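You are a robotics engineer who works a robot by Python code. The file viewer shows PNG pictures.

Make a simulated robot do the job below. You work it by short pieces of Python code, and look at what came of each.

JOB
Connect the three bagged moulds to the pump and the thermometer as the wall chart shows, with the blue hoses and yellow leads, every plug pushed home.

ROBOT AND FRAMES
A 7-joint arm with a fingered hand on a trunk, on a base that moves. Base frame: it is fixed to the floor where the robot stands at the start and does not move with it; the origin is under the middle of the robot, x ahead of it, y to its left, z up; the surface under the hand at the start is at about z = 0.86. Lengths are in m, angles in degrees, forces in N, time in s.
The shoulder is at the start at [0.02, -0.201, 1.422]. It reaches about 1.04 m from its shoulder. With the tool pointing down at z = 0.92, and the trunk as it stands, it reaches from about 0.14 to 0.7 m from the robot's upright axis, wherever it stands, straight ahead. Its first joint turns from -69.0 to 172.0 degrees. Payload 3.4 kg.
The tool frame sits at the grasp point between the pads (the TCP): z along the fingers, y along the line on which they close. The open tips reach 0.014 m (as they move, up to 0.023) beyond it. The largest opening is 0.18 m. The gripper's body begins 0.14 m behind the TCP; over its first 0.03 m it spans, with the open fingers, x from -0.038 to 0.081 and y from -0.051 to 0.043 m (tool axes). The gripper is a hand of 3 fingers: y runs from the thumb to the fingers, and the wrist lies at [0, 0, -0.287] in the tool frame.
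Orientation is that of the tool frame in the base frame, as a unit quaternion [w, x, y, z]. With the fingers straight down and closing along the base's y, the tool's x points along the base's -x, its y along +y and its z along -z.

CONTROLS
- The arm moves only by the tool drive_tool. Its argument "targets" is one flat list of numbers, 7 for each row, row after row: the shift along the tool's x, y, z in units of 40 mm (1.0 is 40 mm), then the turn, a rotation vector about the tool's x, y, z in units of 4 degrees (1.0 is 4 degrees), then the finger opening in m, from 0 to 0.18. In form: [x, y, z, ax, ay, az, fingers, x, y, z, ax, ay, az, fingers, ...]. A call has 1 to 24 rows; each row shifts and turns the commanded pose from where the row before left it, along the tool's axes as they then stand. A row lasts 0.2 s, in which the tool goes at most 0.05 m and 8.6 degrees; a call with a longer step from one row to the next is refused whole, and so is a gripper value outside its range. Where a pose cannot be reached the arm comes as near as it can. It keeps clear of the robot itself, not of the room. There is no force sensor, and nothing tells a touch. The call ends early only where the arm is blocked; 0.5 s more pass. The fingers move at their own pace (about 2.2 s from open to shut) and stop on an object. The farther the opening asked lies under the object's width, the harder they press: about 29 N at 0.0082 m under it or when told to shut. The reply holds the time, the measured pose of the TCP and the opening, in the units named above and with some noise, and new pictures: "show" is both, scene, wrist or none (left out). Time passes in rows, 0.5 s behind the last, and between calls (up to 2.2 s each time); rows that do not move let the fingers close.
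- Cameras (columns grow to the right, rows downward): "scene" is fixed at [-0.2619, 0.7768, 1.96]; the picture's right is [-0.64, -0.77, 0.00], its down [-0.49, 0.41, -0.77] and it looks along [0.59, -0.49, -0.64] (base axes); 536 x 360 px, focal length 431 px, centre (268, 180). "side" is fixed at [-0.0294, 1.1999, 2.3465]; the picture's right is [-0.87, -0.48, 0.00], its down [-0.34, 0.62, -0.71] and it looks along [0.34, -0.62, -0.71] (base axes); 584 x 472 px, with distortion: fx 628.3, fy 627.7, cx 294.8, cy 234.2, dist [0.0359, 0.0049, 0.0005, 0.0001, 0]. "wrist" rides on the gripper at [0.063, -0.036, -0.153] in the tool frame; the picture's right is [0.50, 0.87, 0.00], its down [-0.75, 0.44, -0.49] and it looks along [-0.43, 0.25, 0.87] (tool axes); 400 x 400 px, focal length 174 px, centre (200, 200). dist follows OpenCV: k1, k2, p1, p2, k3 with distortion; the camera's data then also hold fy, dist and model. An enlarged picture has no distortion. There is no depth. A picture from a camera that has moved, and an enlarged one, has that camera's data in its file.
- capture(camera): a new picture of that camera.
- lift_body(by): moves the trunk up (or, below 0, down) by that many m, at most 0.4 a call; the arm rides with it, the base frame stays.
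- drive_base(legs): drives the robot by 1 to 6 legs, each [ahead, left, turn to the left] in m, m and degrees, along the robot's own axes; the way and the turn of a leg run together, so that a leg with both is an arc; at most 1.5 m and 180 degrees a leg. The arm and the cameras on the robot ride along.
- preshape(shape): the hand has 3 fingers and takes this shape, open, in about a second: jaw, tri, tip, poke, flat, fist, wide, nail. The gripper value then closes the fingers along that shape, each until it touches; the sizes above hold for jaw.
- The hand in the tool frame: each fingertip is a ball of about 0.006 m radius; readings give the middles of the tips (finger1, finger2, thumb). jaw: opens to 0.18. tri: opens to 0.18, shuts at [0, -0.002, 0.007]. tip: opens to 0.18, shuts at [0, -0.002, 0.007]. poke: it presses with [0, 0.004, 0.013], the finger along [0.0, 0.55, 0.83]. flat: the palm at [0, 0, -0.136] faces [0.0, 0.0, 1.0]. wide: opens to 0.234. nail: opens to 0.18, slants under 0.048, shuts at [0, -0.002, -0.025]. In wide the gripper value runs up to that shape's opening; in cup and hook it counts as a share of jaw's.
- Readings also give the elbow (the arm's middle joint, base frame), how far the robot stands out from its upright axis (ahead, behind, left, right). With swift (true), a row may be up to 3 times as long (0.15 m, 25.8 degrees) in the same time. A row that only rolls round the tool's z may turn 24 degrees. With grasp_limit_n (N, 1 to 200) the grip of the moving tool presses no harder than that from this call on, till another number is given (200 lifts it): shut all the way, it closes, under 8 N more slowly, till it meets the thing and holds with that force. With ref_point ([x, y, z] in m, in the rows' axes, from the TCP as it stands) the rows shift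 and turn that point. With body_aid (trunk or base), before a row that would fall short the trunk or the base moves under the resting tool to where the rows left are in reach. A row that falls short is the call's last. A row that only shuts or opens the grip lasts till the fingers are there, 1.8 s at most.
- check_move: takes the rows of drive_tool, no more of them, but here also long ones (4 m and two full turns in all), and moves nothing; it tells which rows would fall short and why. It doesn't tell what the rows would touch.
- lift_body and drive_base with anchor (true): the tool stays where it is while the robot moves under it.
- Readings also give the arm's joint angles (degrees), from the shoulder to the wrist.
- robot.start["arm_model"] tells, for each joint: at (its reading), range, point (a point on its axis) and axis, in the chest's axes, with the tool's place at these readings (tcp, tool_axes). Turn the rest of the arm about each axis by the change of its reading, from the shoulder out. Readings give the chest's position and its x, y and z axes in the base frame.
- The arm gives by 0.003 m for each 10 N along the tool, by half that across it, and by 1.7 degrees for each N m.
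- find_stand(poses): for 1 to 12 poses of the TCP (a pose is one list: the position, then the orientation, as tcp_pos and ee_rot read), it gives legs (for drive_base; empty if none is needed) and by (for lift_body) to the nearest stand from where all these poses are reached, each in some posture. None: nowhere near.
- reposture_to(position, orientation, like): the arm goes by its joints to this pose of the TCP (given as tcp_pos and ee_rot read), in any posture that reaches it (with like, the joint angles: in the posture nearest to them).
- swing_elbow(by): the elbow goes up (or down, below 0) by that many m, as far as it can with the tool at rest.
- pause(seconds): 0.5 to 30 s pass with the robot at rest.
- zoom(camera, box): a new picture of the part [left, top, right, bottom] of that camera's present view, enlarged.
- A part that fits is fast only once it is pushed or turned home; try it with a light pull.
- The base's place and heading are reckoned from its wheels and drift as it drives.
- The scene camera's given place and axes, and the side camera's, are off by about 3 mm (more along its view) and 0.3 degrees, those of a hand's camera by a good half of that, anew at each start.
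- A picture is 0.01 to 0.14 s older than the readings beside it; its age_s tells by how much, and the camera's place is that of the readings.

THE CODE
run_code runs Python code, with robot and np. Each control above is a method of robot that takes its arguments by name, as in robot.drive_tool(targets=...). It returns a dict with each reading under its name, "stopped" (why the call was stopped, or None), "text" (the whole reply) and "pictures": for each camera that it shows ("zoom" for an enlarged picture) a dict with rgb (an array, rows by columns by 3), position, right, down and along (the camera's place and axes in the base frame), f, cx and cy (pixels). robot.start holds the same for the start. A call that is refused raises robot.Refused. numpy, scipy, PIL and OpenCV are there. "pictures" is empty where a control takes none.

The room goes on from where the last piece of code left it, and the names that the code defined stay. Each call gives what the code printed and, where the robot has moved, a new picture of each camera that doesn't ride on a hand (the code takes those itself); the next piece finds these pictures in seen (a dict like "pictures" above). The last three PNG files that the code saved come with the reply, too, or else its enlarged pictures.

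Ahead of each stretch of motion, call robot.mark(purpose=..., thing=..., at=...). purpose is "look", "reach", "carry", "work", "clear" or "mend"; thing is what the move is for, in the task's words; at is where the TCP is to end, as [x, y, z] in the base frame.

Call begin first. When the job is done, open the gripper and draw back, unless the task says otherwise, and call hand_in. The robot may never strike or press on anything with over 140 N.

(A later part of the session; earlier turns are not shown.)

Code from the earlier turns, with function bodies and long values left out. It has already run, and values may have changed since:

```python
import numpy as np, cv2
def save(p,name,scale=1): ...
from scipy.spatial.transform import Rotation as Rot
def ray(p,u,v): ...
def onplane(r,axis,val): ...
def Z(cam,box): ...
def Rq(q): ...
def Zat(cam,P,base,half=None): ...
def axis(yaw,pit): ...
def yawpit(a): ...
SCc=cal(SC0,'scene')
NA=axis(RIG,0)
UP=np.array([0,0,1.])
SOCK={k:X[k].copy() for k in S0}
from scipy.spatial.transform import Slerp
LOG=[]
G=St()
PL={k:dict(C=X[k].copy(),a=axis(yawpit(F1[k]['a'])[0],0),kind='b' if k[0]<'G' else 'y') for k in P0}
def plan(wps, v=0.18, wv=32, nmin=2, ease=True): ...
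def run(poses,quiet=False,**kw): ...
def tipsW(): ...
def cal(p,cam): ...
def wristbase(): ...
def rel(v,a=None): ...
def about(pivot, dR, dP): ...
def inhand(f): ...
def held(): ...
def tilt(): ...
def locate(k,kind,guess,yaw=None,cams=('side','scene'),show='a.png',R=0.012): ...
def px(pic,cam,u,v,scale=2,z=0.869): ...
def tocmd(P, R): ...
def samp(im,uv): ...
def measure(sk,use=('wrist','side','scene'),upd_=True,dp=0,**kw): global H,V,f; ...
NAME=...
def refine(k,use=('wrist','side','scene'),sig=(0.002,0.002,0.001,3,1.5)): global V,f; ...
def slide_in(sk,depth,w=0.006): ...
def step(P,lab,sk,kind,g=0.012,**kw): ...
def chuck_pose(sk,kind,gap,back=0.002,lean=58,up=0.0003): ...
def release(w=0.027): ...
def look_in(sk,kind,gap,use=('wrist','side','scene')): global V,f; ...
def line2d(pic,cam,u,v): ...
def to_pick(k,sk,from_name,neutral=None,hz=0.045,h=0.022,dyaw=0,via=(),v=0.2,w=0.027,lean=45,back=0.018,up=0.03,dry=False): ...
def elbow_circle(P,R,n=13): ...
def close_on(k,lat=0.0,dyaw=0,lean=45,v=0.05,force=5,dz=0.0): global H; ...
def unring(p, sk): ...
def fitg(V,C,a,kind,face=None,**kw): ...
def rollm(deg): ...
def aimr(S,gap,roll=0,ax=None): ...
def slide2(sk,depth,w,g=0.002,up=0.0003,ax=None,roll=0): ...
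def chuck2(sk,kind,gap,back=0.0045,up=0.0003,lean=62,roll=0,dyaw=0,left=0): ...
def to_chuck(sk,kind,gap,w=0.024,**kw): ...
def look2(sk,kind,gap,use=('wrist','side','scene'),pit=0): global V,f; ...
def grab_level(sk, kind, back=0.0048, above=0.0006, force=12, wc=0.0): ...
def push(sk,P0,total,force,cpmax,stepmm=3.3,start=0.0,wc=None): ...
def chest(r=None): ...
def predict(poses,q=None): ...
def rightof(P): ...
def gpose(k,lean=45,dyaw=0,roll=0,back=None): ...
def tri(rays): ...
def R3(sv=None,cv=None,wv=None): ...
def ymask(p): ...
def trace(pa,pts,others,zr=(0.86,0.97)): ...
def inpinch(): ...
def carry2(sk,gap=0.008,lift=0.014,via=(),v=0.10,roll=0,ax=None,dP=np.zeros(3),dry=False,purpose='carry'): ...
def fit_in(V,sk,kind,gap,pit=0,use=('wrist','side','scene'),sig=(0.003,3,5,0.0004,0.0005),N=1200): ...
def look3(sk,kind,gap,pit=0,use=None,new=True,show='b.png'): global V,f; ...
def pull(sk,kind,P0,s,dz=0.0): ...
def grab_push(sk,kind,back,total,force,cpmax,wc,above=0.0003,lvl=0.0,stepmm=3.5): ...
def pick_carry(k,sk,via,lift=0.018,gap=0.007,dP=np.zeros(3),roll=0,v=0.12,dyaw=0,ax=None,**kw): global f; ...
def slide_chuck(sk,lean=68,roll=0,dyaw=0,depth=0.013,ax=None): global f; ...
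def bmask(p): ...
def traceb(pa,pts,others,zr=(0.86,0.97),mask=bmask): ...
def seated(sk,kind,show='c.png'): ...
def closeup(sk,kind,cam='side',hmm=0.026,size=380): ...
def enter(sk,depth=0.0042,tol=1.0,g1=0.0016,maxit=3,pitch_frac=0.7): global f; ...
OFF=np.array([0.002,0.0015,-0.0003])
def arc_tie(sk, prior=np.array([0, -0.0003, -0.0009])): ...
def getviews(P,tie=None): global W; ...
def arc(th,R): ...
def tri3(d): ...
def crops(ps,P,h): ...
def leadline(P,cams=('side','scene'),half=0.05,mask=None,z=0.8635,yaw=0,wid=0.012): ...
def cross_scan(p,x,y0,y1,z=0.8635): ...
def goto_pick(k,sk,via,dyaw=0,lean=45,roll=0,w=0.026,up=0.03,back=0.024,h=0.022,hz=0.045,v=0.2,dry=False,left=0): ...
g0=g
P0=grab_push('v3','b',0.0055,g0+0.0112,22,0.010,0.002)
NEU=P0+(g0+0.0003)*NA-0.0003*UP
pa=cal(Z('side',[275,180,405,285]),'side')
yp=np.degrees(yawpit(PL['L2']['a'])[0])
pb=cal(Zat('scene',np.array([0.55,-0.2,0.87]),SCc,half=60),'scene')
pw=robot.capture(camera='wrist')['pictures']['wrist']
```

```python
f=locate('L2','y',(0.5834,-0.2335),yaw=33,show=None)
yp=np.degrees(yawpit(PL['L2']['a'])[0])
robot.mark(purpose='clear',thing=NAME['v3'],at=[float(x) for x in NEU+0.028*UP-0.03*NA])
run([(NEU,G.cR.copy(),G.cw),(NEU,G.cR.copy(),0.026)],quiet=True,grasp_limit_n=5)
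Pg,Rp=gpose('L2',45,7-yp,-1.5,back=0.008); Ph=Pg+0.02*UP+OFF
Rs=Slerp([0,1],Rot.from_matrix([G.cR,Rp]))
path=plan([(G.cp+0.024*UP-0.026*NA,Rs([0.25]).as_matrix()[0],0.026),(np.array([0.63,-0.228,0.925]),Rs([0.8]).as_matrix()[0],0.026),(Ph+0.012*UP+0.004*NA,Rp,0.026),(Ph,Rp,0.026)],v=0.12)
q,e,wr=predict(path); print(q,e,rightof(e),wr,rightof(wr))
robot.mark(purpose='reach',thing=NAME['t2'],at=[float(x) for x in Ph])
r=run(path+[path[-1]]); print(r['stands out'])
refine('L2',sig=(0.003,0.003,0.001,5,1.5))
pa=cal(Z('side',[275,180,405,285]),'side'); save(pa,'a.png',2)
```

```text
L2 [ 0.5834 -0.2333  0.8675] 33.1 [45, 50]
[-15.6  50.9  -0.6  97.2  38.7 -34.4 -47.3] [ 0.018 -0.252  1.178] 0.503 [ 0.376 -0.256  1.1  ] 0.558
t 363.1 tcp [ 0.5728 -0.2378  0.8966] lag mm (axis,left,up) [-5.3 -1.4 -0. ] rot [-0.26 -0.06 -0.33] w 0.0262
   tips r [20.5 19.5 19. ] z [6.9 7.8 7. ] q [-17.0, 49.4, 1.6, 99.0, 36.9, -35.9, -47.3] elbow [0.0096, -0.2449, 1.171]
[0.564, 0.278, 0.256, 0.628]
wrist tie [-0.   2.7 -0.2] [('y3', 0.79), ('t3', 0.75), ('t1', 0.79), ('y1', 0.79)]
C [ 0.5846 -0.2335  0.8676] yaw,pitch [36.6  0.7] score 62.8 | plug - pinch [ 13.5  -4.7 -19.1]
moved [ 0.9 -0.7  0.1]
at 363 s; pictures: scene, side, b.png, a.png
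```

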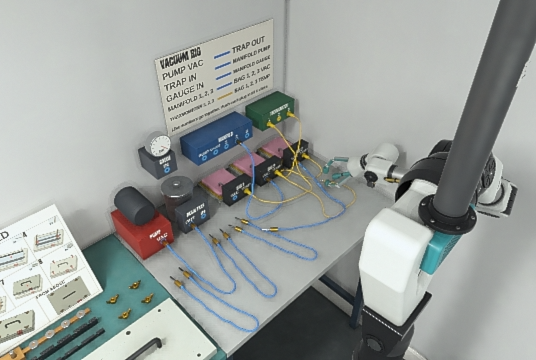

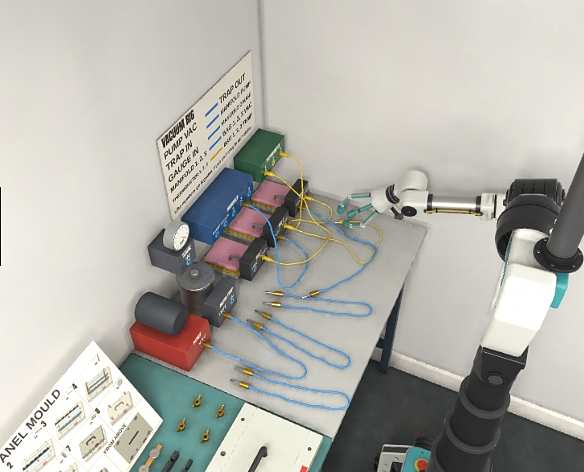

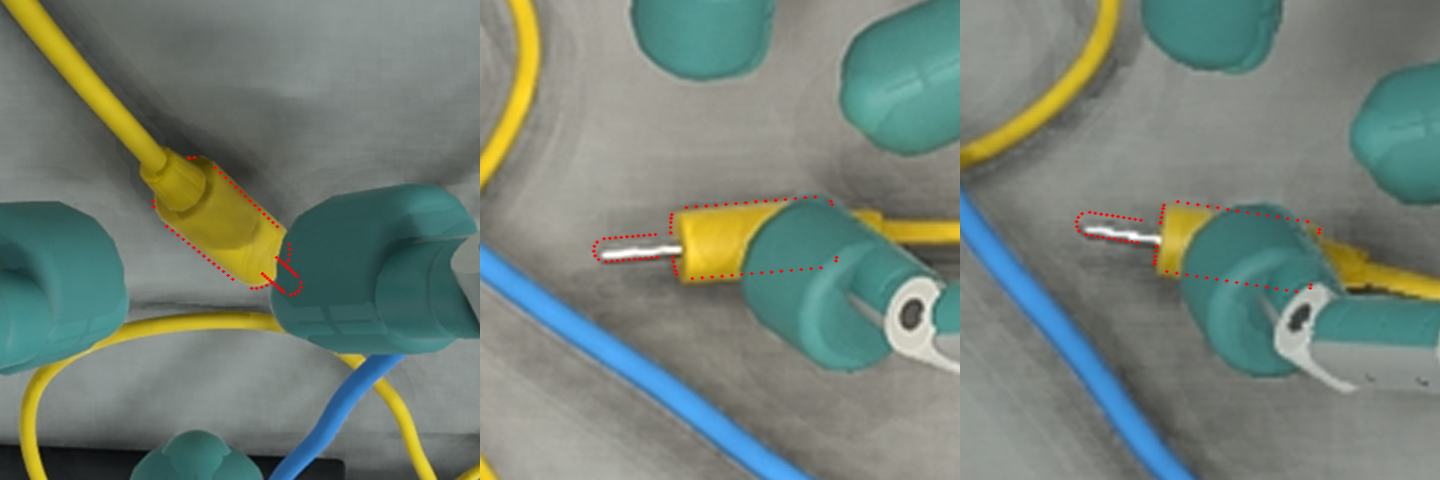

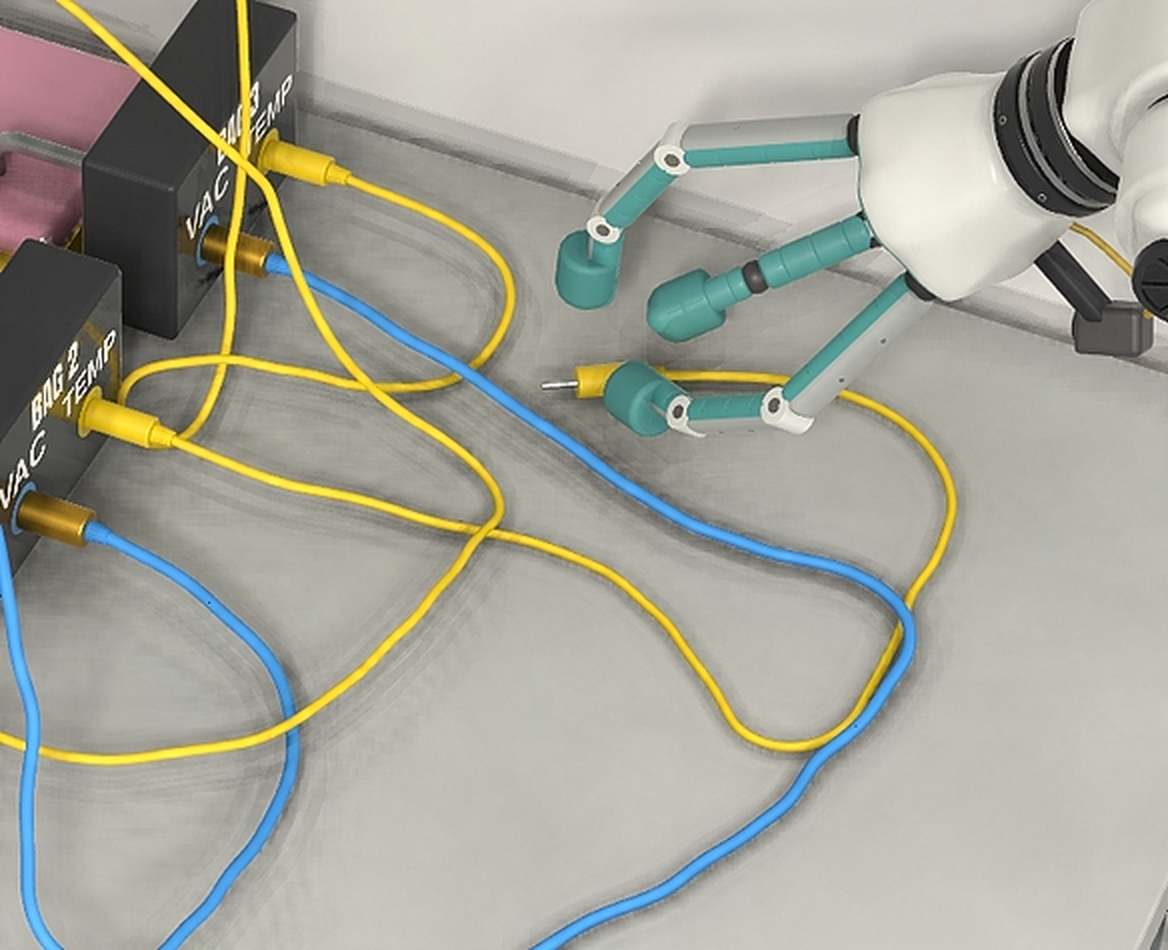

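```python
yp=np.degrees(yawpit(PL['L2']['a'])[0])
Pg,Rp=gpose('L2',45,7-yp,0,back=0.011); Pc,Rc=tocmd(Pg,Rp); Pc=Pc+0.0003*UP
dl=np.array([-0.15,0.99,0])
path=plan([(Pc+0.008*UP,Rc,0.026),(Pc+0.001*dl,Rc,0.026),(Pc+0.021*dl,Rc,0.026),(Pc+0.016*dl+0.002*NA,Rc,0.026)],v=0.04)
robot.mark(purpose='reach',thing=NAME['t2'],at=[float(x) for x in path[-1][0]])
r=run(path); print(r['stands out'],tilt())
f=locate('L2','y',(0.584,-0.228),yaw=15,show=None)
refine('L2',sig=(0.003,0.003,0.001,8,1.5)); H=inhand(f); inpinch()
pa=cal(Z('side',[275,180,405,285]),'side'); save(pa,'a.png',2)
```

```text
t 365.2 tcp [ 0.5741 -0.2235  0.879 ] lag mm (axis,left,up) [-5.5 -0.9  3.9] rot [-0.17 -0.63 -0.16] w 0.0251
   tips r [19.4 19.5 17.7] z [6.9 7.8 6.9] q [-15.2, 47.6, -0.3, 96.9, 38.3, -34.3, -49.2] elbow [0.0118, -0.2352, 1.1614]
[0.567, 0.278, 0.256, 0.614] 0.0008
L2 [ 0.5834 -0.2198  0.8675] 32.1 [48, 49]
wrist tie [-0.1  1.3  0.6] [('y3', 0.83), ('y2', 0.77), ('y1', 0.79), ('t3', 0.75)]
C [ 0.5841 -0.2196  0.8677] yaw,pitch [34.5 -0.2] score 67.1 | plug - pinch [11.1 -4.2 -1.7]
moved [ 0.8 -0.2  0.2]
   plug-pinch [11.7 -3.6 -1.3] top finger-plug [ 6.2 -5.7 21.9]
at 365 s; pictures: scene, side, b.png, a.png
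```

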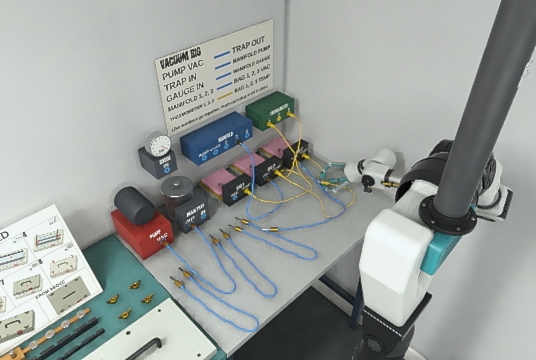

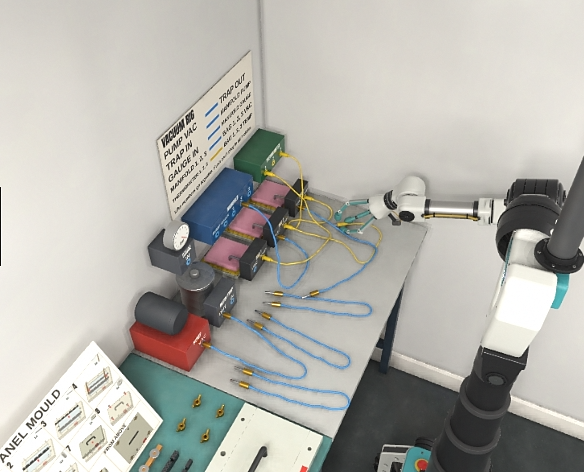

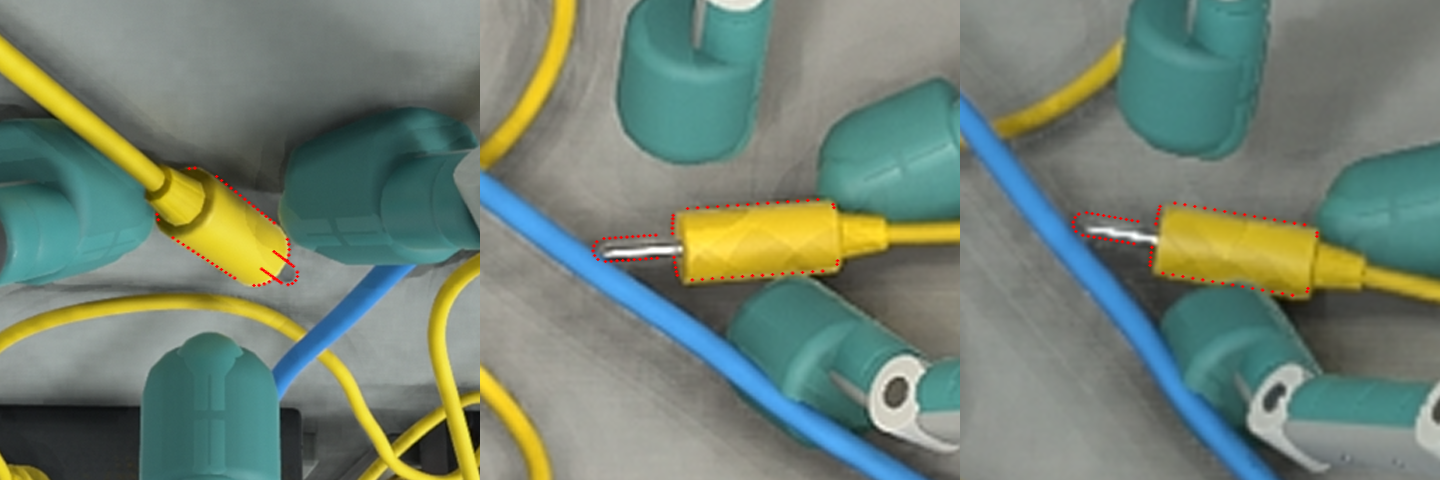

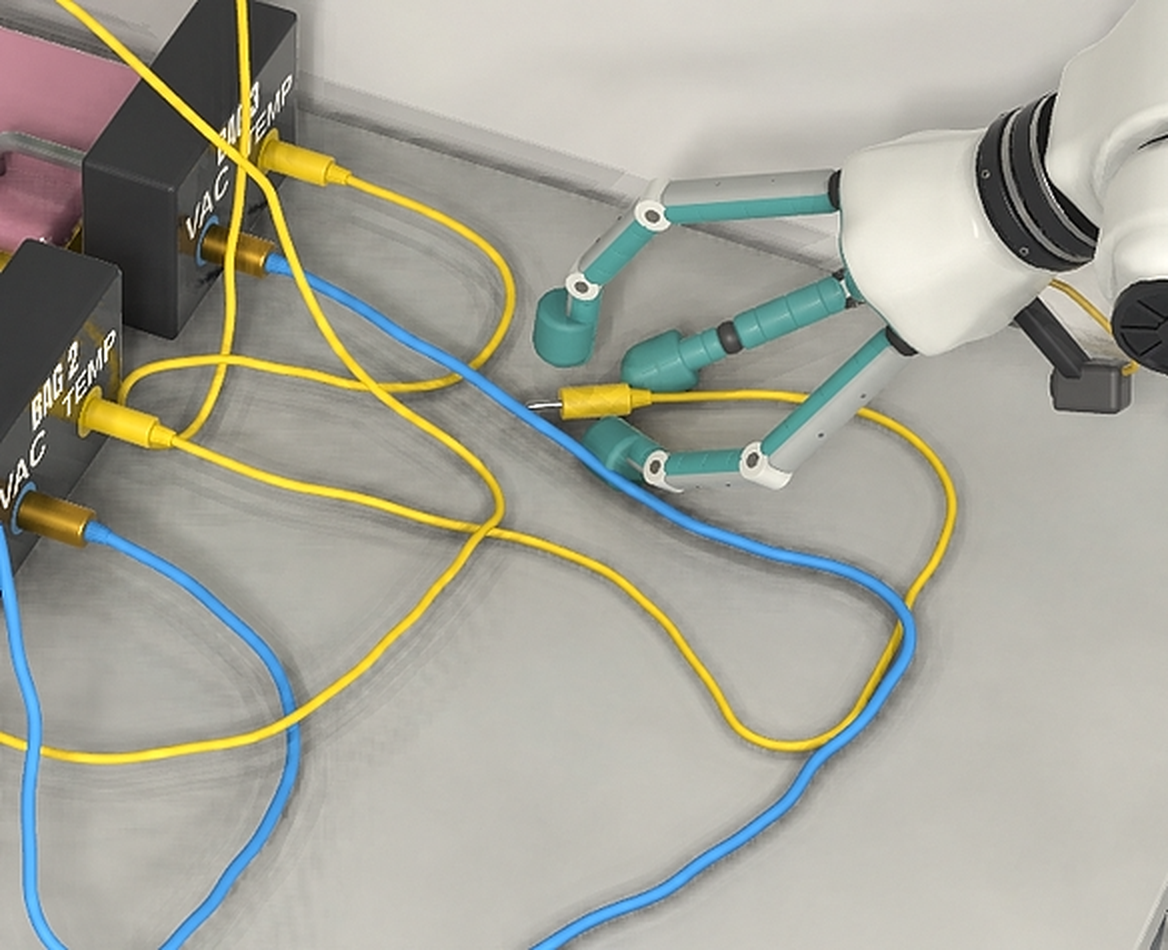

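```python
PL['L2']['a']=axis(np.radians(33.5),0)
for yh,ro in ((16,0),(19,0),(19,-1.5),(22,-2)):
    P,R=gpose('L2',46,yh-33.5,ro); path=plan([(P,R,0.026)],v=0.05)
    q,e,wr=predict(path); print(yh,ro,q,e,rightof(e),wr,rightof(wr))
print(rightof(G.p-0.287*G.R[:,2]),G.r['stands out'])
o=leadline(np.array([0.53,-0.184,0.8643]),half=0.04,mask=bmask,z=0.8643,yaw=0,wid=0.016)
```

```text
16 0 [-12.7  57.1  -8.1  92.3  57.4 -26.  -63.1] [ 0.037 -0.273  1.206] 0.527 [ 0.381 -0.279  1.076] 0.581
19 0 [-11.3  60.4 -11.2  91.1  65.7 -24.  -69.6] [ 0.047 -0.282  1.223] 0.537 [ 0.385 -0.289  1.076] 0.592
19 -1.5 [-12.   59.4 -10.4  91.8  61.3 -24.3 -67.6] [ 0.043 -0.28   1.218] 0.535 [ 0.383 -0.284  1.077] 0.587
22 -2 [-10.5  62.3 -13.5  90.7  68.9 -22.5 -74.2] [ 0.052 -0.288  1.233] 0.544 [ 0.386 -0.293  1.077] 0.596
0.55 [0.567, 0.278, 0.256, 0.614]
side [ 1.4  2.5  2.8  3.1  2.1  0.1 -2.3 -4.8 -8.5] [6.2 6.2 6.2 6.1 5.2 5.3 5.5 5.3 5.4]
scene [ 1.7  2.7  2.9  3.5  2.9  1.1 -1.5 -3.8 -6.7] [5.5 5.6 5.6 5.2 4.5 4.5 4.5 4.6 4.1]
at 365 s; pictures: 2498_zoom.png, 2499_zoom.png
```

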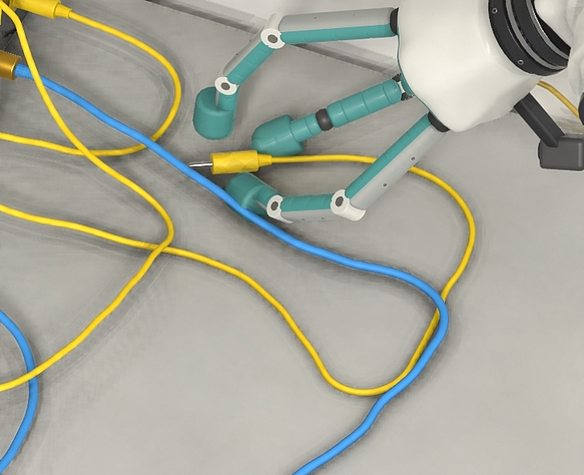

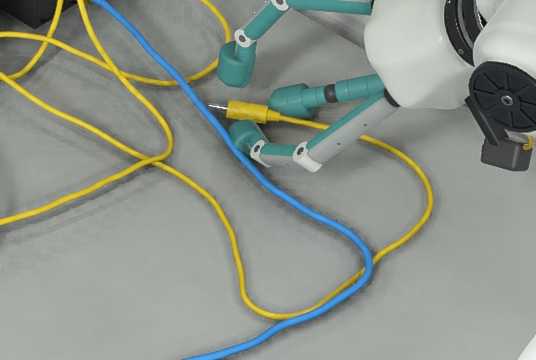

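```python
k='L2'; Pg,Rp=gpose(k,46,18-33.5,0,back=0.0035)
off=G.cp-G.p; off[2]=0.0003; Pc=Pg+off; Rc=G.cR@G.R.T@Rp
Rc=Rp.copy(); Rc=Rot.from_rotvec(np.radians([0.2,0.3,0.3])).as_matrix()@Rp
path=plan([(Pc+0.002*UP,Rc,0.024),(Pc,Rc,0.0195)],v=0.03,wv=20)
Pd=Pc-0.0012*UP
robot.mark(purpose='reach',thing=NAME['t2'],at=[float(x) for x in Pd])
r=run(path+[(Pd,Rc,0.0195),(Pd,Rc,0.006),(Pd,Rc,0.006)],grasp_limit_n=3); print(r['stands out'],tilt())
H=dict(C=G.R.T@(PL[k]['C']-G.p),a=G.R.T@axis(np.radians(31),0),kind='y')
f=measure(None,show='b.png',sig=(0.002,0.002,0.001,6,3)); inpinch()
C,a=held(); ya=np.degrees(yawpit(a)[0]); print('plug yaw',ya)
if abs(rel(f['C']-PL[k]['C'])).max()<4 and G.w>0.009:
    pin=C-0.004*a; tgt=np.array([0.553,-0.1867,0.8675+0.0085])
    dR=Rot.from_euler('z',np.radians(23-ya)).as_matrix()
    P,R=about(pin,dR,tgt-pin); P=P+0.002*UP
    path=plan([(G.cp+0.014*UP,G.cR,G.cw),(P+0.004*UP+np.array([0.004,-0.006,0]),R,G.cw),(P,R,G.cw)],v=0.07,wv=35)
    robot.mark(purpose='carry',thing=NAME['t2'],at=[float(x) for x in P])
    r=run(path); print(tilt())
    f=measure(None,show='a.png',sig=(0.002,0.002,0.002,6,6)); inpinch()
```

```text
t 367.7 tcp [ 0.5827 -0.2233  0.8761] lag mm (axis,left,up) [-3.4 -2.1  0.1] rot [-0.16 -0.16 -0.36] w 0.0119
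   tips r [10.5  6.4 13.2] z [7.  6.4 6.2] q [-12.8, 59.5, -9.2, 92.6, 61.5, -24.9, -65.9] elbow [0.0435, -0.2775, 1.2235]
[0.567, 0.278, 0.256, 0.628] 0.0018
wrist tie [ 0.8 -0.  -1.2] [('y3', 0.94), ('y2', 0.44), ('t2', 1.0), ('t3', 0.73)]
C [ 0.5852 -0.2201  0.8701] yaw,pitch [35.2 -2.1] score 38.8 | plug - pinch [4.7 1.5 0.3]
in hand change [ 2.6 -0.4 -0.2] lean_eff 45.4 dw [ 0.  -0.1 -0. ]
   plug-pinch [4.4 0.8 0.8] top finger-plug [ 3.5 -3.3  8.4]
plug yaw 35.19925512641851
t 369.4 tcp [ 0.5538 -0.186   0.8845] lag mm (axis,left,up) [-3.  -0.7  0.7] rot [-0.18  0.1  -0.35] w 0.0124
   tips r [10.7  5.4 13.2] z [6.7 4.8 6.2] q [-19.1, 42.8, 1.5, 104.0, 28.2, -37.6, -42.6] elbow [-0.0145, -0.2185, 1.1444]
0.0017
wrist tie [0.  1.1 0.3] [('y2', 0.79), ('y3', 0.77), ('t2', 1.0), ('t3', 0.58)]
C [ 0.5635 -0.1815  0.8746] yaw,pitch [21.8 -3.8] score 48.8 | plug - pinch [11.9  1.7 -1.3]
in hand change [ 6.1  2.  -2.6] lean_eff 47.2 dw [ 0.1 -0.4  0.4]
   plug-pinch [11.   0.9 -1.3] top finger-plug [-3.9 -3.1  9.9]
at 369 s; pictures: scene, side, b.png, a.png
```

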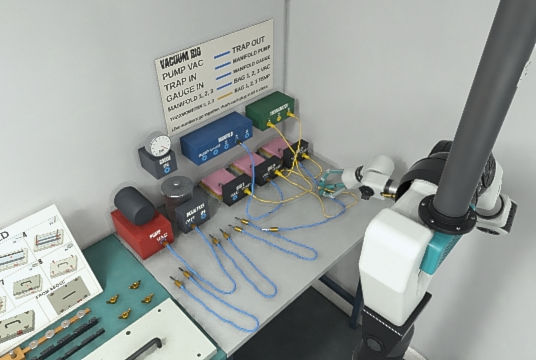

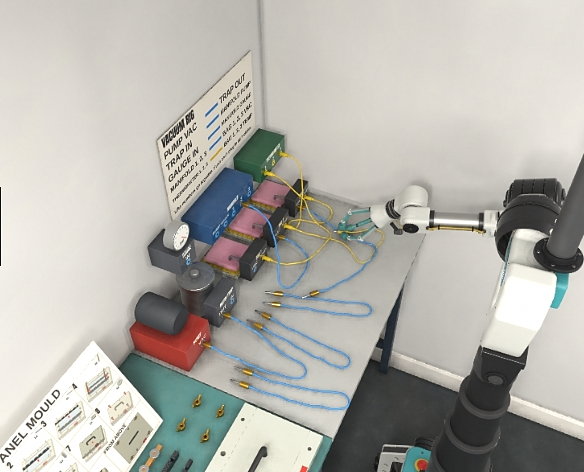

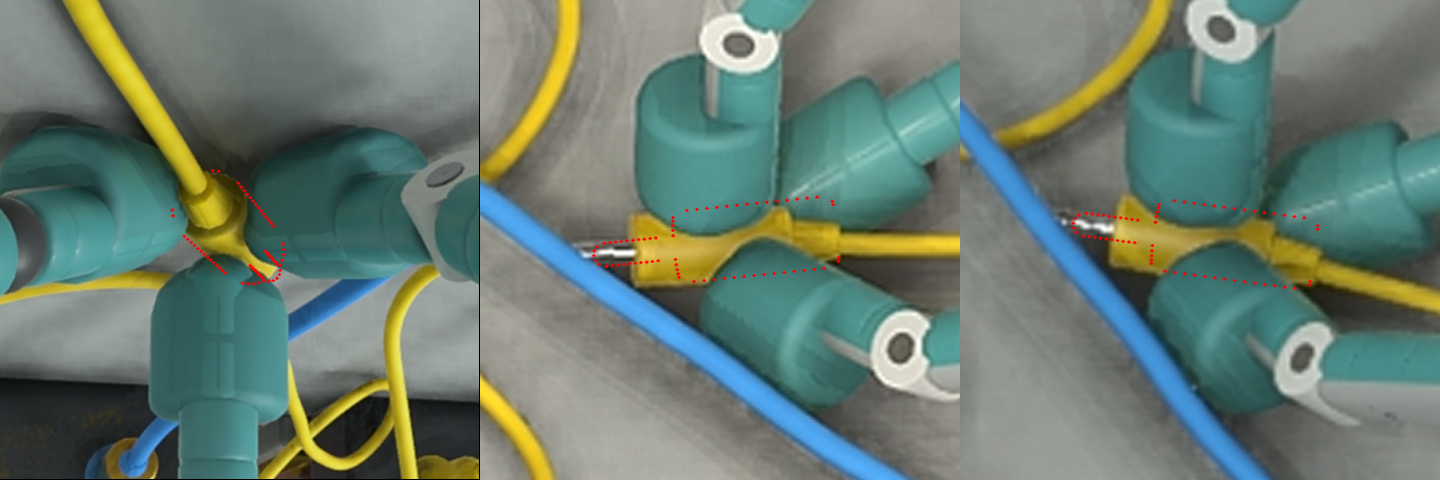

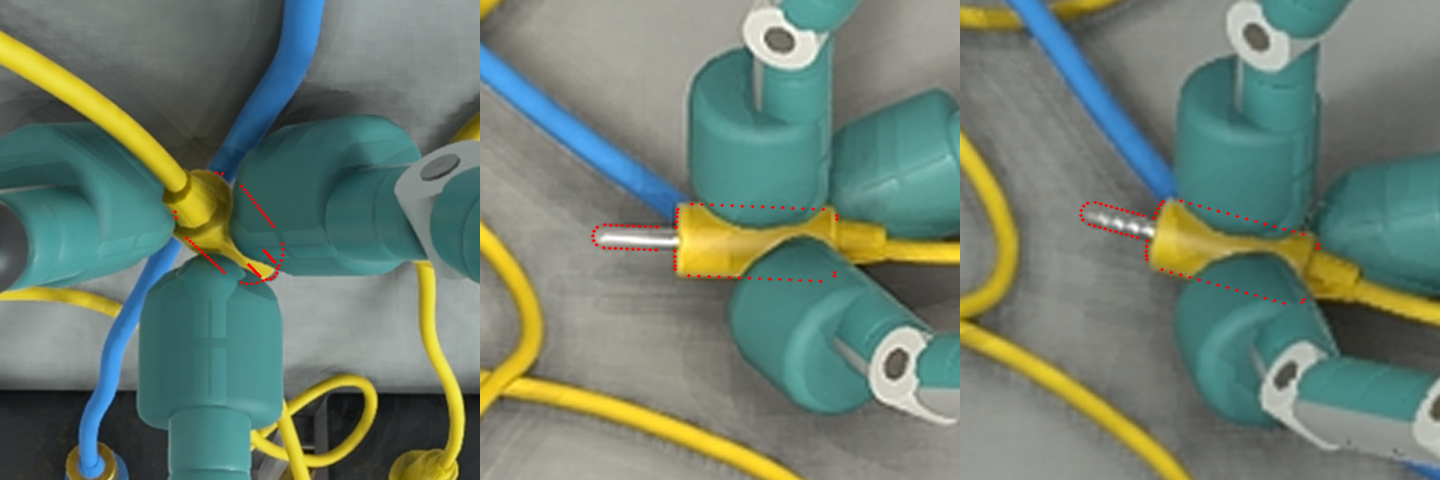

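```python
C,a=held(); tgt=np.array([0.5665,-0.1903,0.8728])
P1,R1=about(C,np.eye(3),tgt-C)
Pm=P1+0.002*UP
PL['L2']['C']=np.array([0.567,-0.1903,0.8675]); PL['L2']['a']=axis(np.radians(23),0)
Pg,Rp=gpose('L2',46,0,0,back=0.0045); Pc,Rc=tocmd(Pg,Rp); Pc[2]=Pg[2]+0.0002
print(G.cp,P1,Pc)
robot.mark(purpose='work',thing=NAME['t2'],at=[float(x) for x in Pc])
first=[(Pm,R1,G.cw),(P1,R1,G.cw),(P1,R1,G.cw),(P1,R1,0.0235)]
keep=G.cp.copy(),G.cR.copy(),G.cw; G.cp,G.cR,G.cw=P1,R1,0.0235
path=plan([(Pc+0.003*UP,Rc,0.0235),(Pc,Rc,0.0235)],v=0.03,wv=25); q,e,wr=predict(path); print(e,rightof(wr)); G.cp,G.cR,G.cw=keep
r=run(first+path); print(r['stands out'],tilt())
wristbase(); V=getviews(tgt+0.008*a)
f=fitg(V,tgt,axis(np.radians(23),np.radians(-3)),'y',sig=(0.004,0.003,0.002,8,10)); H=inhand(f); inpinch()
```

```text
[ 0.55677568 -0.18507927  0.88376112] [ 0.55973773 -0.19391495  0.88192379] [ 0.56589357 -0.19108759  0.87687865]
[ 0.049 -0.294  1.244] 0.576
t 372.7 tcp [ 0.5633 -0.1944  0.879 ] lag mm (axis,left,up) [-2.8 -3.1  2.1] rot [-0.34 -0.36 -0.4 ] w 0.0245
   tips r [17.9 18.2 16.8] z [6.8 7.2 7. ] q [-15.9, 63.6, -12.4, 96.6, 63.3, -20.2, -66.5] elbow [0.0404, -0.2898, 1.2416]
[0.559, 0.278, 0.256, 0.626] 0.0015
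wrist tie [-0.5  0.  -1.1] [('y3', 0.9), ('y1', 0.81), ('t1', 0.79), ('t2', 1.0)]
C [ 0.5673 -0.188   0.8725] yaw,pitch [56.7  2.4] score 50.8 | plug - pinch [ 7.3 -1.3  2.4]
   plug-pinch [ 8.1 -0.7  2.8] top finger-plug [ 8.1 -9.6 16. ]
at 373 s; pictures: scene, side, b.png
```

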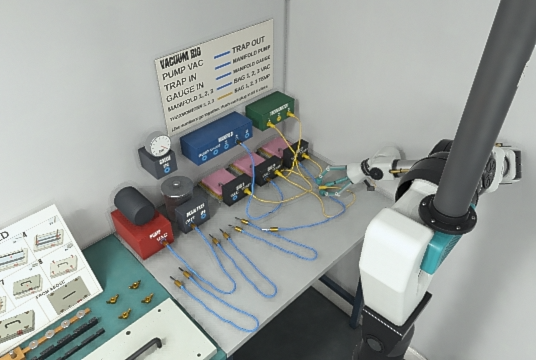

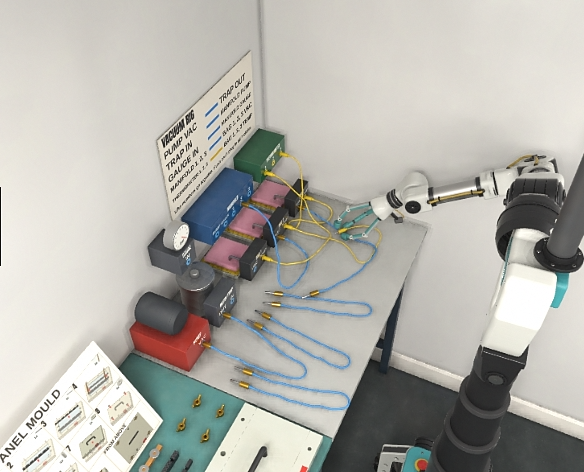

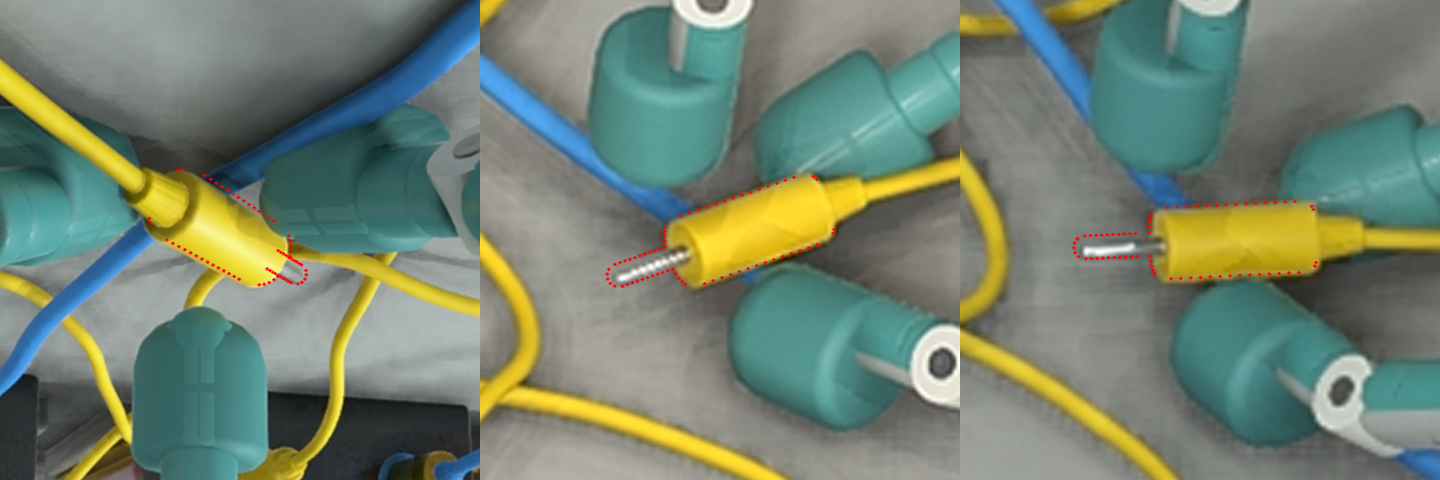

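```python
print(np.round(tipsW(),4))
a=axis(np.radians(56.7),0); l=np.cross(UP,a); R1=G.cR.copy()
P1=G.cp+0.0062*a-0.0008*l
Cw=f['C'].copy()
robot.mark(purpose='work',thing=NAME['t2'],at=[float(x) for x in P1])
r=run([(G.cp+0.002*a-0.001*l+0.0012*UP,R1,0.0235),(P1+0.0012*UP,R1,0.0235),(P1+0.0003*UP,R1,0.0235),(P1+0.0003*UP,R1,0.0235)]); print(r['stands out'],tilt())
wristbase(); V=getviews(Cw+0.008*a)
f=fitg(V,Cw,a,'y',sig=(0.003,0.003,0.002,8,8)); H=inhand(f); inpinch(); print(np.round(tipsW(),4))
```

```text
[[ 0.5566 -0.1791  0.8702]
 [ 0.5798 -0.1877  0.8886]
 [ 0.5679 -0.2075  0.8692]]
t 374.2 tcp [ 0.5679 -0.1904  0.8794] lag mm (axis,left,up) [-2.4 -3.9  2.2] rot [-0.34 -0.36 -0.4 ] w 0.0239
   tips r [18.8 18.2 17.5] z [6.7 7.2 7.4] q [-14.8, 62.9, -12.8, 96.5, 62.2, -21.1, -65.9] elbow [0.0424, -0.2896, 1.2377]
[0.564, 0.278, 0.256, 0.624] 0.0013
wrist tie [0.6 1.  0. ] [('y3', 0.85), ('y1', 0.81), ('t1', 0.77), ('t2', 1.0)]
C [ 0.5672 -0.1874  0.8725] yaw,pitch [57.2  4.4] score 57.7 | plug - pinch [ 3.3 -0.9  2.7]
   plug-pinch [ 3.6 -0.4  2.6] top finger-plug [ 13.4 -10.1  15.8]
[[ 0.5582 -0.1753  0.8695]
 [ 0.5827 -0.1833  0.8891]
 [ 0.5713 -0.2038  0.8696]]
at 374 s; pictures: scene, side, b.png
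```

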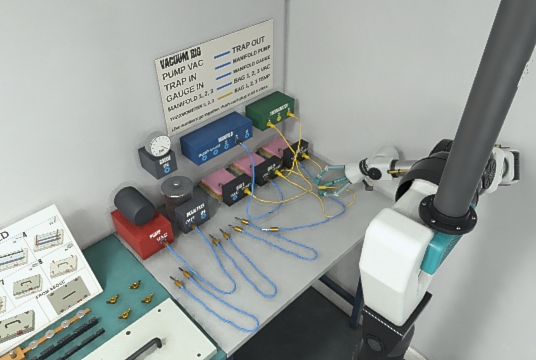

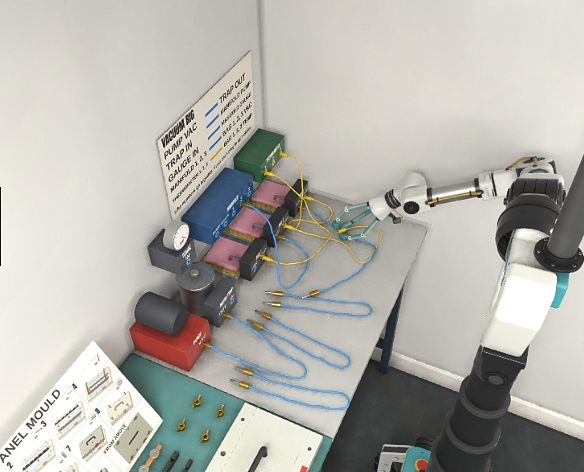

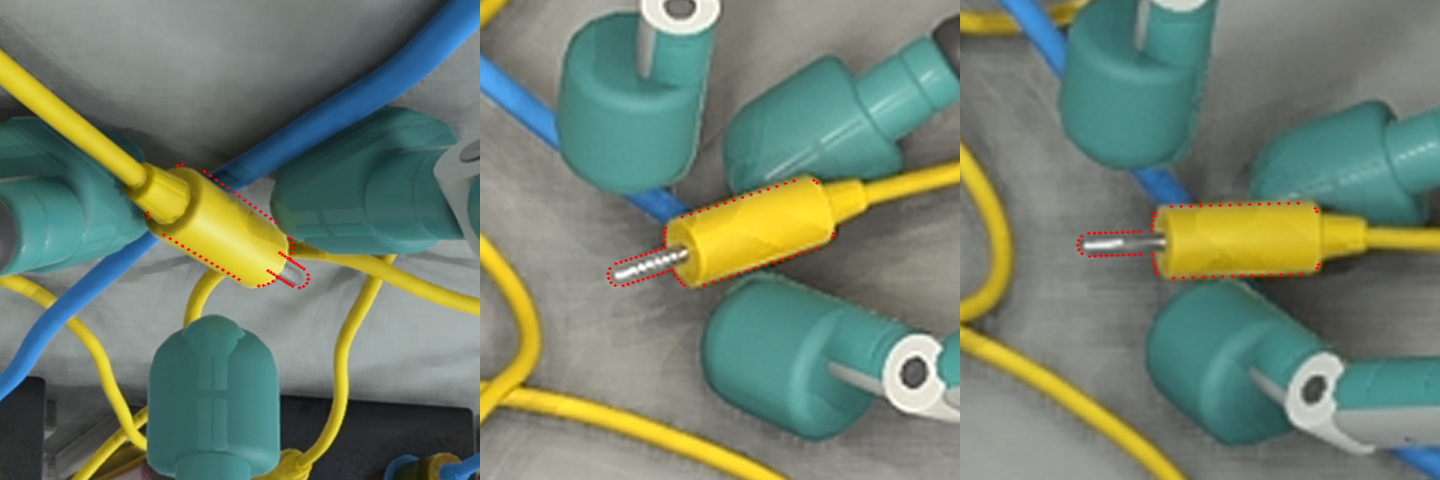

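```python
P1=G.cp+0.0006*a+0.0003*UP; Cw=f['C'].copy()
r=run([(P1,R1,0.0235),(P1,R1,0.017),(P1,R1,0.017),(P1,R1,0.006),(P1,R1,0.006)],grasp_limit_n=6); print(tilt())
wristbase(); V=getviews(Cw+0.008*a)
best=None
for y in (32,42,52):
    f=fitg(V,Cw,axis(np.radians(y),np.radians(-5)),'y',sig=(0.003,0.003,0.002,6,8))
    if best is None or f['score']>best['score']: best=f
f=fitg(V,best['C'],best['a'],'y',sig=(0.003,0.003,0.002,6,8)); H=inhand(f); inpinch(); print(np.round(tipsW(),4))
```

```text
t 376.7 tcp [ 0.5669 -0.1868  0.8777] lag mm (axis,left,up) [-3.5 -0.7  0.2] rot [-0.02 -0.27 -0.26] w 0.0112
   tips r [10.9  8.6  9.7] z [5.2 5.5 5.6] q [-14.7, 62.7, -12.8, 96.6, 62.1, -21.2, -65.8] elbow [0.0442, -0.2886, 1.2398]
0.002
wrist tie [ 0.2 -0.2  0.2] [('v3', 0.69), ('y3', 0.56), ('y1', 0.62), ('t1', 0.77)]
C [ 0.5677 -0.1872  0.8739] yaw,pitch [ 33.8 -20.1] score 52.1 | plug - pinch [-0.  -0.6  2. ]
C [ 0.5675 -0.1871  0.8739] yaw,pitch [ 36.2 -20.2] score 51.6 | plug - pinch [-0.1 -0.4  2. ]
C [ 0.5675 -0.187   0.8739] yaw,pitch [ 39. -20.] score 49.8 | plug - pinch [-0.1 -0.4  2. ]
C [ 0.5677 -0.1872  0.8739] yaw,pitch [ 33.6 -20.3] score 53.6 | plug - pinch [-0.  -0.6  2.1]
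   plug-pinch [-1.2  0.2  3.2] top finger-plug [ 6.5 -1.9  9.4]
[[ 0.563  -0.1787  0.872 ]
 [ 0.5757 -0.1845  0.8815]
 [ 0.5706 -0.1955  0.8719]]
at 377 s; pictures: scene, side, b.png
```

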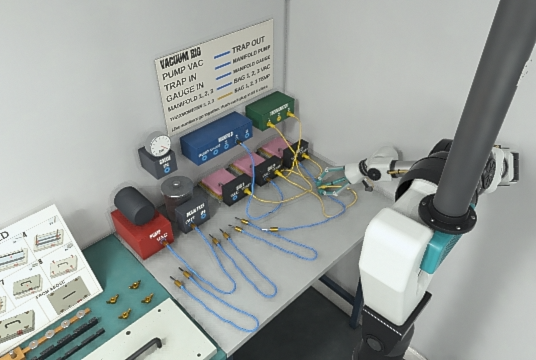

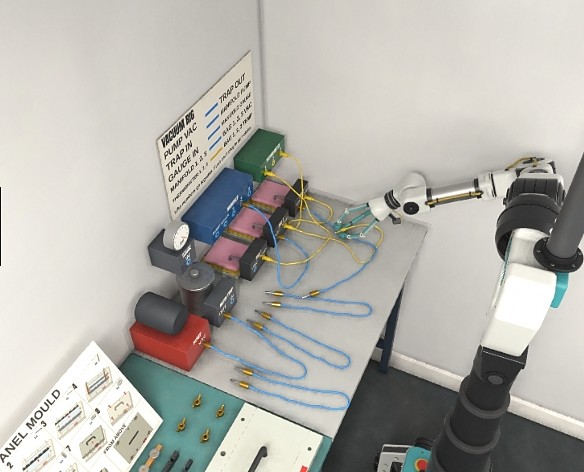

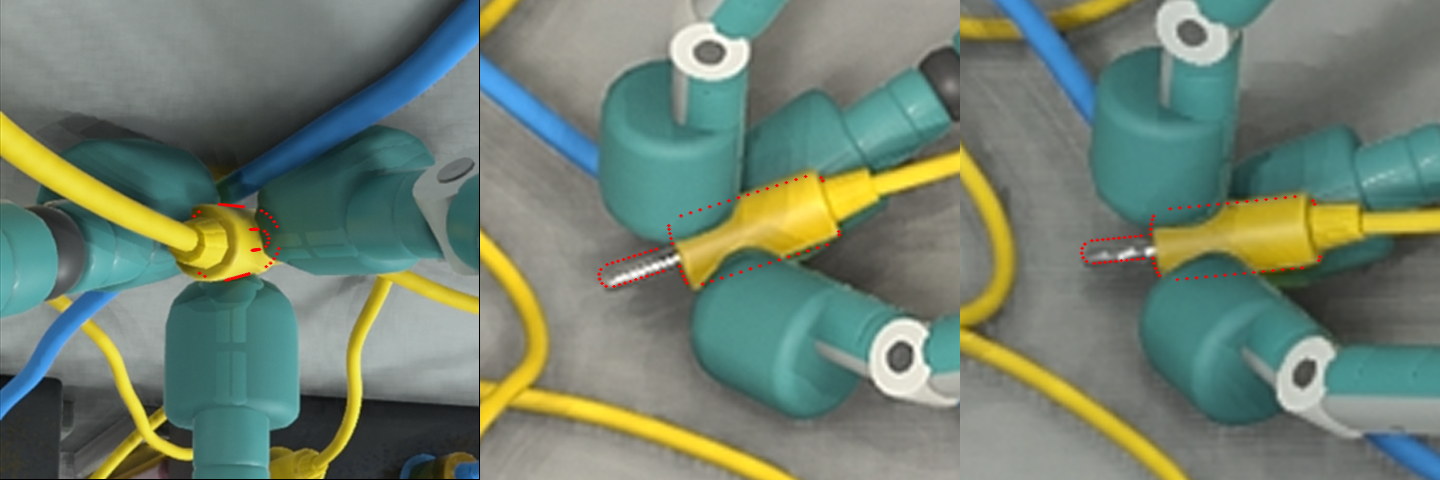

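```python
C,a=held()
P,R=about(C,Rot.from_euler('z',np.radians(-6)).as_matrix(),0.028*UP+0.004*NA)
robot.mark(purpose='carry',thing=NAME['t2'],at=[float(x) for x in SOCK['t2']-0.035*NA])
r=run(plan([(G.cp+0.012*UP,G.cR,G.cw),(P,R,G.cw)],v=0.06)); print(tilt(),r['stands out'])
f=measure(None,show='a.png',sig=(0.002,0.002,0.002,5,6)); inpinch()
via=[((0.64,-0.19,0.985),0.55),((0.745,-0.202,1.05),0.95)]
_=carry2('t2',gap=0.007,lift=0.01,via=via,v=0.12,dry=True)
pa=cal(Z('side',[255,150,415,279]),'side'); save(pa,'b.png',2)
```

```text
t 378.0 tcp [ 0.5703 -0.1868  0.9055] lag mm (axis,left,up) [-4.  -1.1  0. ] rot [-0.39 -0.14 -0.39] w 0.0112
   tips r [10.6  8.6  9.7] z [7.4 5.5 5.6] q [-18.7, 57.5, -4.3, 102.0, 46.8, -28.6, -52.1] elbow [0.0167, -0.2726, 1.2133]
0.0019 [0.562, 0.278, 0.256, 0.61]
wrist tie [-0.1  1.3  0.8] [('y2', 0.79), ('y3', 0.6), ('t1', 0.69), ('t2', 1.0)]
C [ 0.5707 -0.1861  0.9018] yaw,pitch [ 30.4 -20.5] score 49.9 | plug - pinch [-1.2 -0.2  2.6]
in hand change [-0.2 -0.1  0.1] lean_eff 64.0 dw [ 0.  -0.   0.1]
   plug-pinch [-1.4  0.2  3.2] top finger-plug [ 6.6 -2.4  9.3]
end [ 0.8   -0.198  1.055] q [ 20.6  30.   -3.   79.   11.9 -35.1 -35.8] elbow [ 0.182 -0.122  1.12 ] 0.398 wrist max right 0.549
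15 rows; every row is in reach
fingertips at the last pose, as now bent (base frame): [[0.801, -0.191, 1.05], [0.804, -0.203, 1.062], [0.798, -0.209, 1.049]]
at 378 s; pictures: scene, side, a.png, b.png
```

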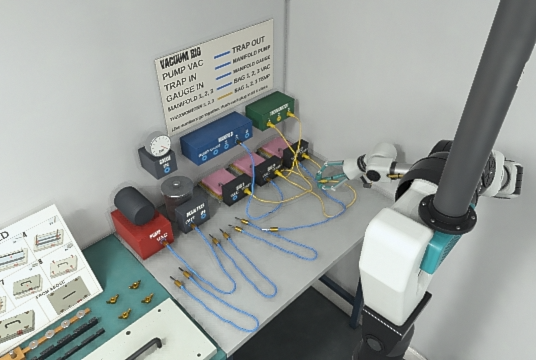

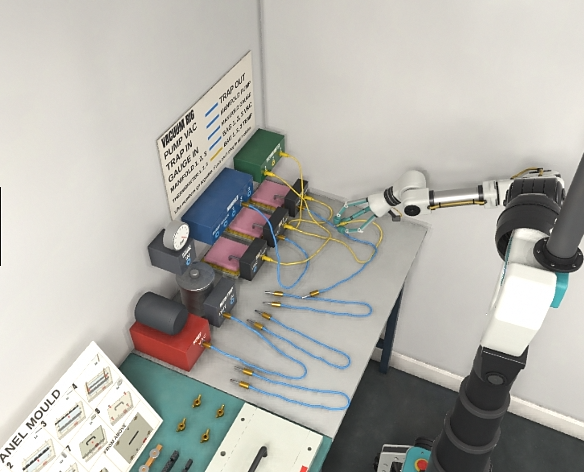

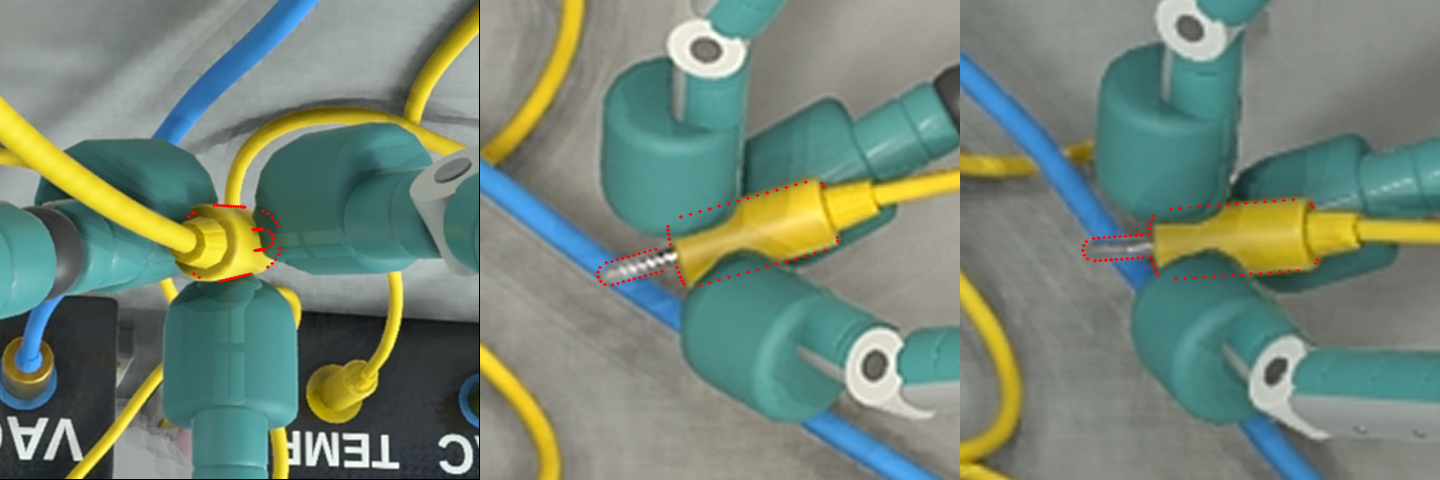

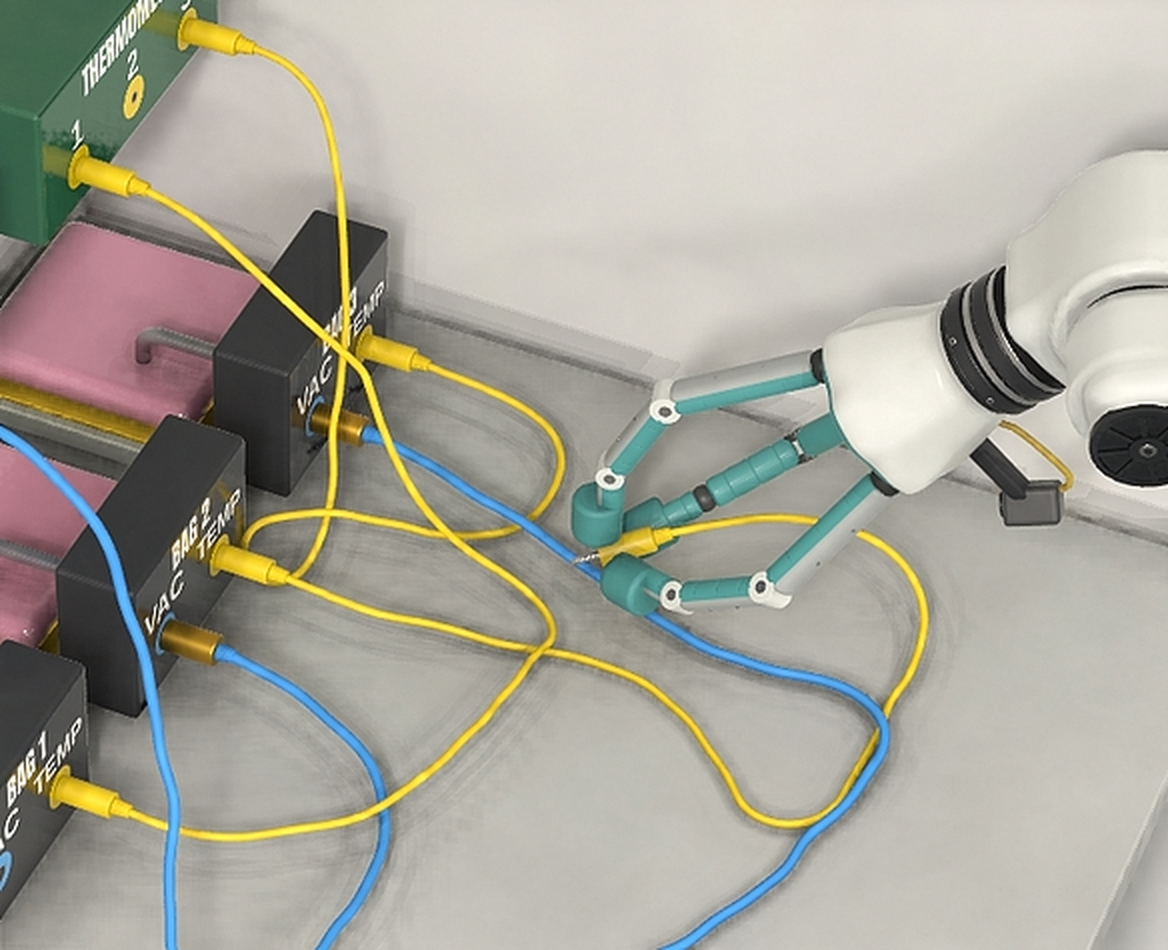

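```python
via=[((0.635,-0.19,0.995),0.55),((0.74,-0.202,1.058),0.97)]
r=carry2('t2',gap=0.007,lift=0.01,via=via,v=0.11,dP=np.array([0.001,0.0005,0.0]))
f=measure('t2',sig=(0.003,0.002,0.002,5,6),show='a.png'); inpinch()
```

```text
end [ 0.801 -0.198  1.055] q [ 20.7  30.3  -3.6  78.8  11.7 -34.9 -35.2] elbow [ 0.182 -0.123  1.121] 0.399 wrist max right 0.55
t 381.5 tcp [ 0.7956 -0.1991  1.0551] lag mm (axis,left,up) [-5.5 -1.1 -0.3] rot [-0.38  0.12 -0.42] w 0.0112
   tips r [10.6  8.6  9.7] z [7.4 5.5 5.6] q [18.9, 30.4, -2.7, 81.8, 10.3, -36.2, -34.1] elbow [0.1749, -0.1232, 1.1158]
[0.781, 0.278, 0.256, 0.595] 0.003
wrist tie [-0.   0.  -0.9] [('m3', 1.0)]
   arc tie 7.8 0.3 -2.1
C [ 0.7988 -0.2006  1.0523] yaw,pitch [-3.   3.2] score 50.1 | plug - pinch [-0.7 -2.4  3.4]
tip - socket [-6.8 -4.8  1.2] front-socket [-20.7  -3.1   0.5]
in hand change [-0.1 -2.1  0.7] lean_eff 62.8 dw [ 0.  -0.1 -0.2]
   plug-pinch [-1.  -2.   3.9] top finger-plug [7.1 0.6 8.3]
at 381 s; pictures: scene, side, a.png
```

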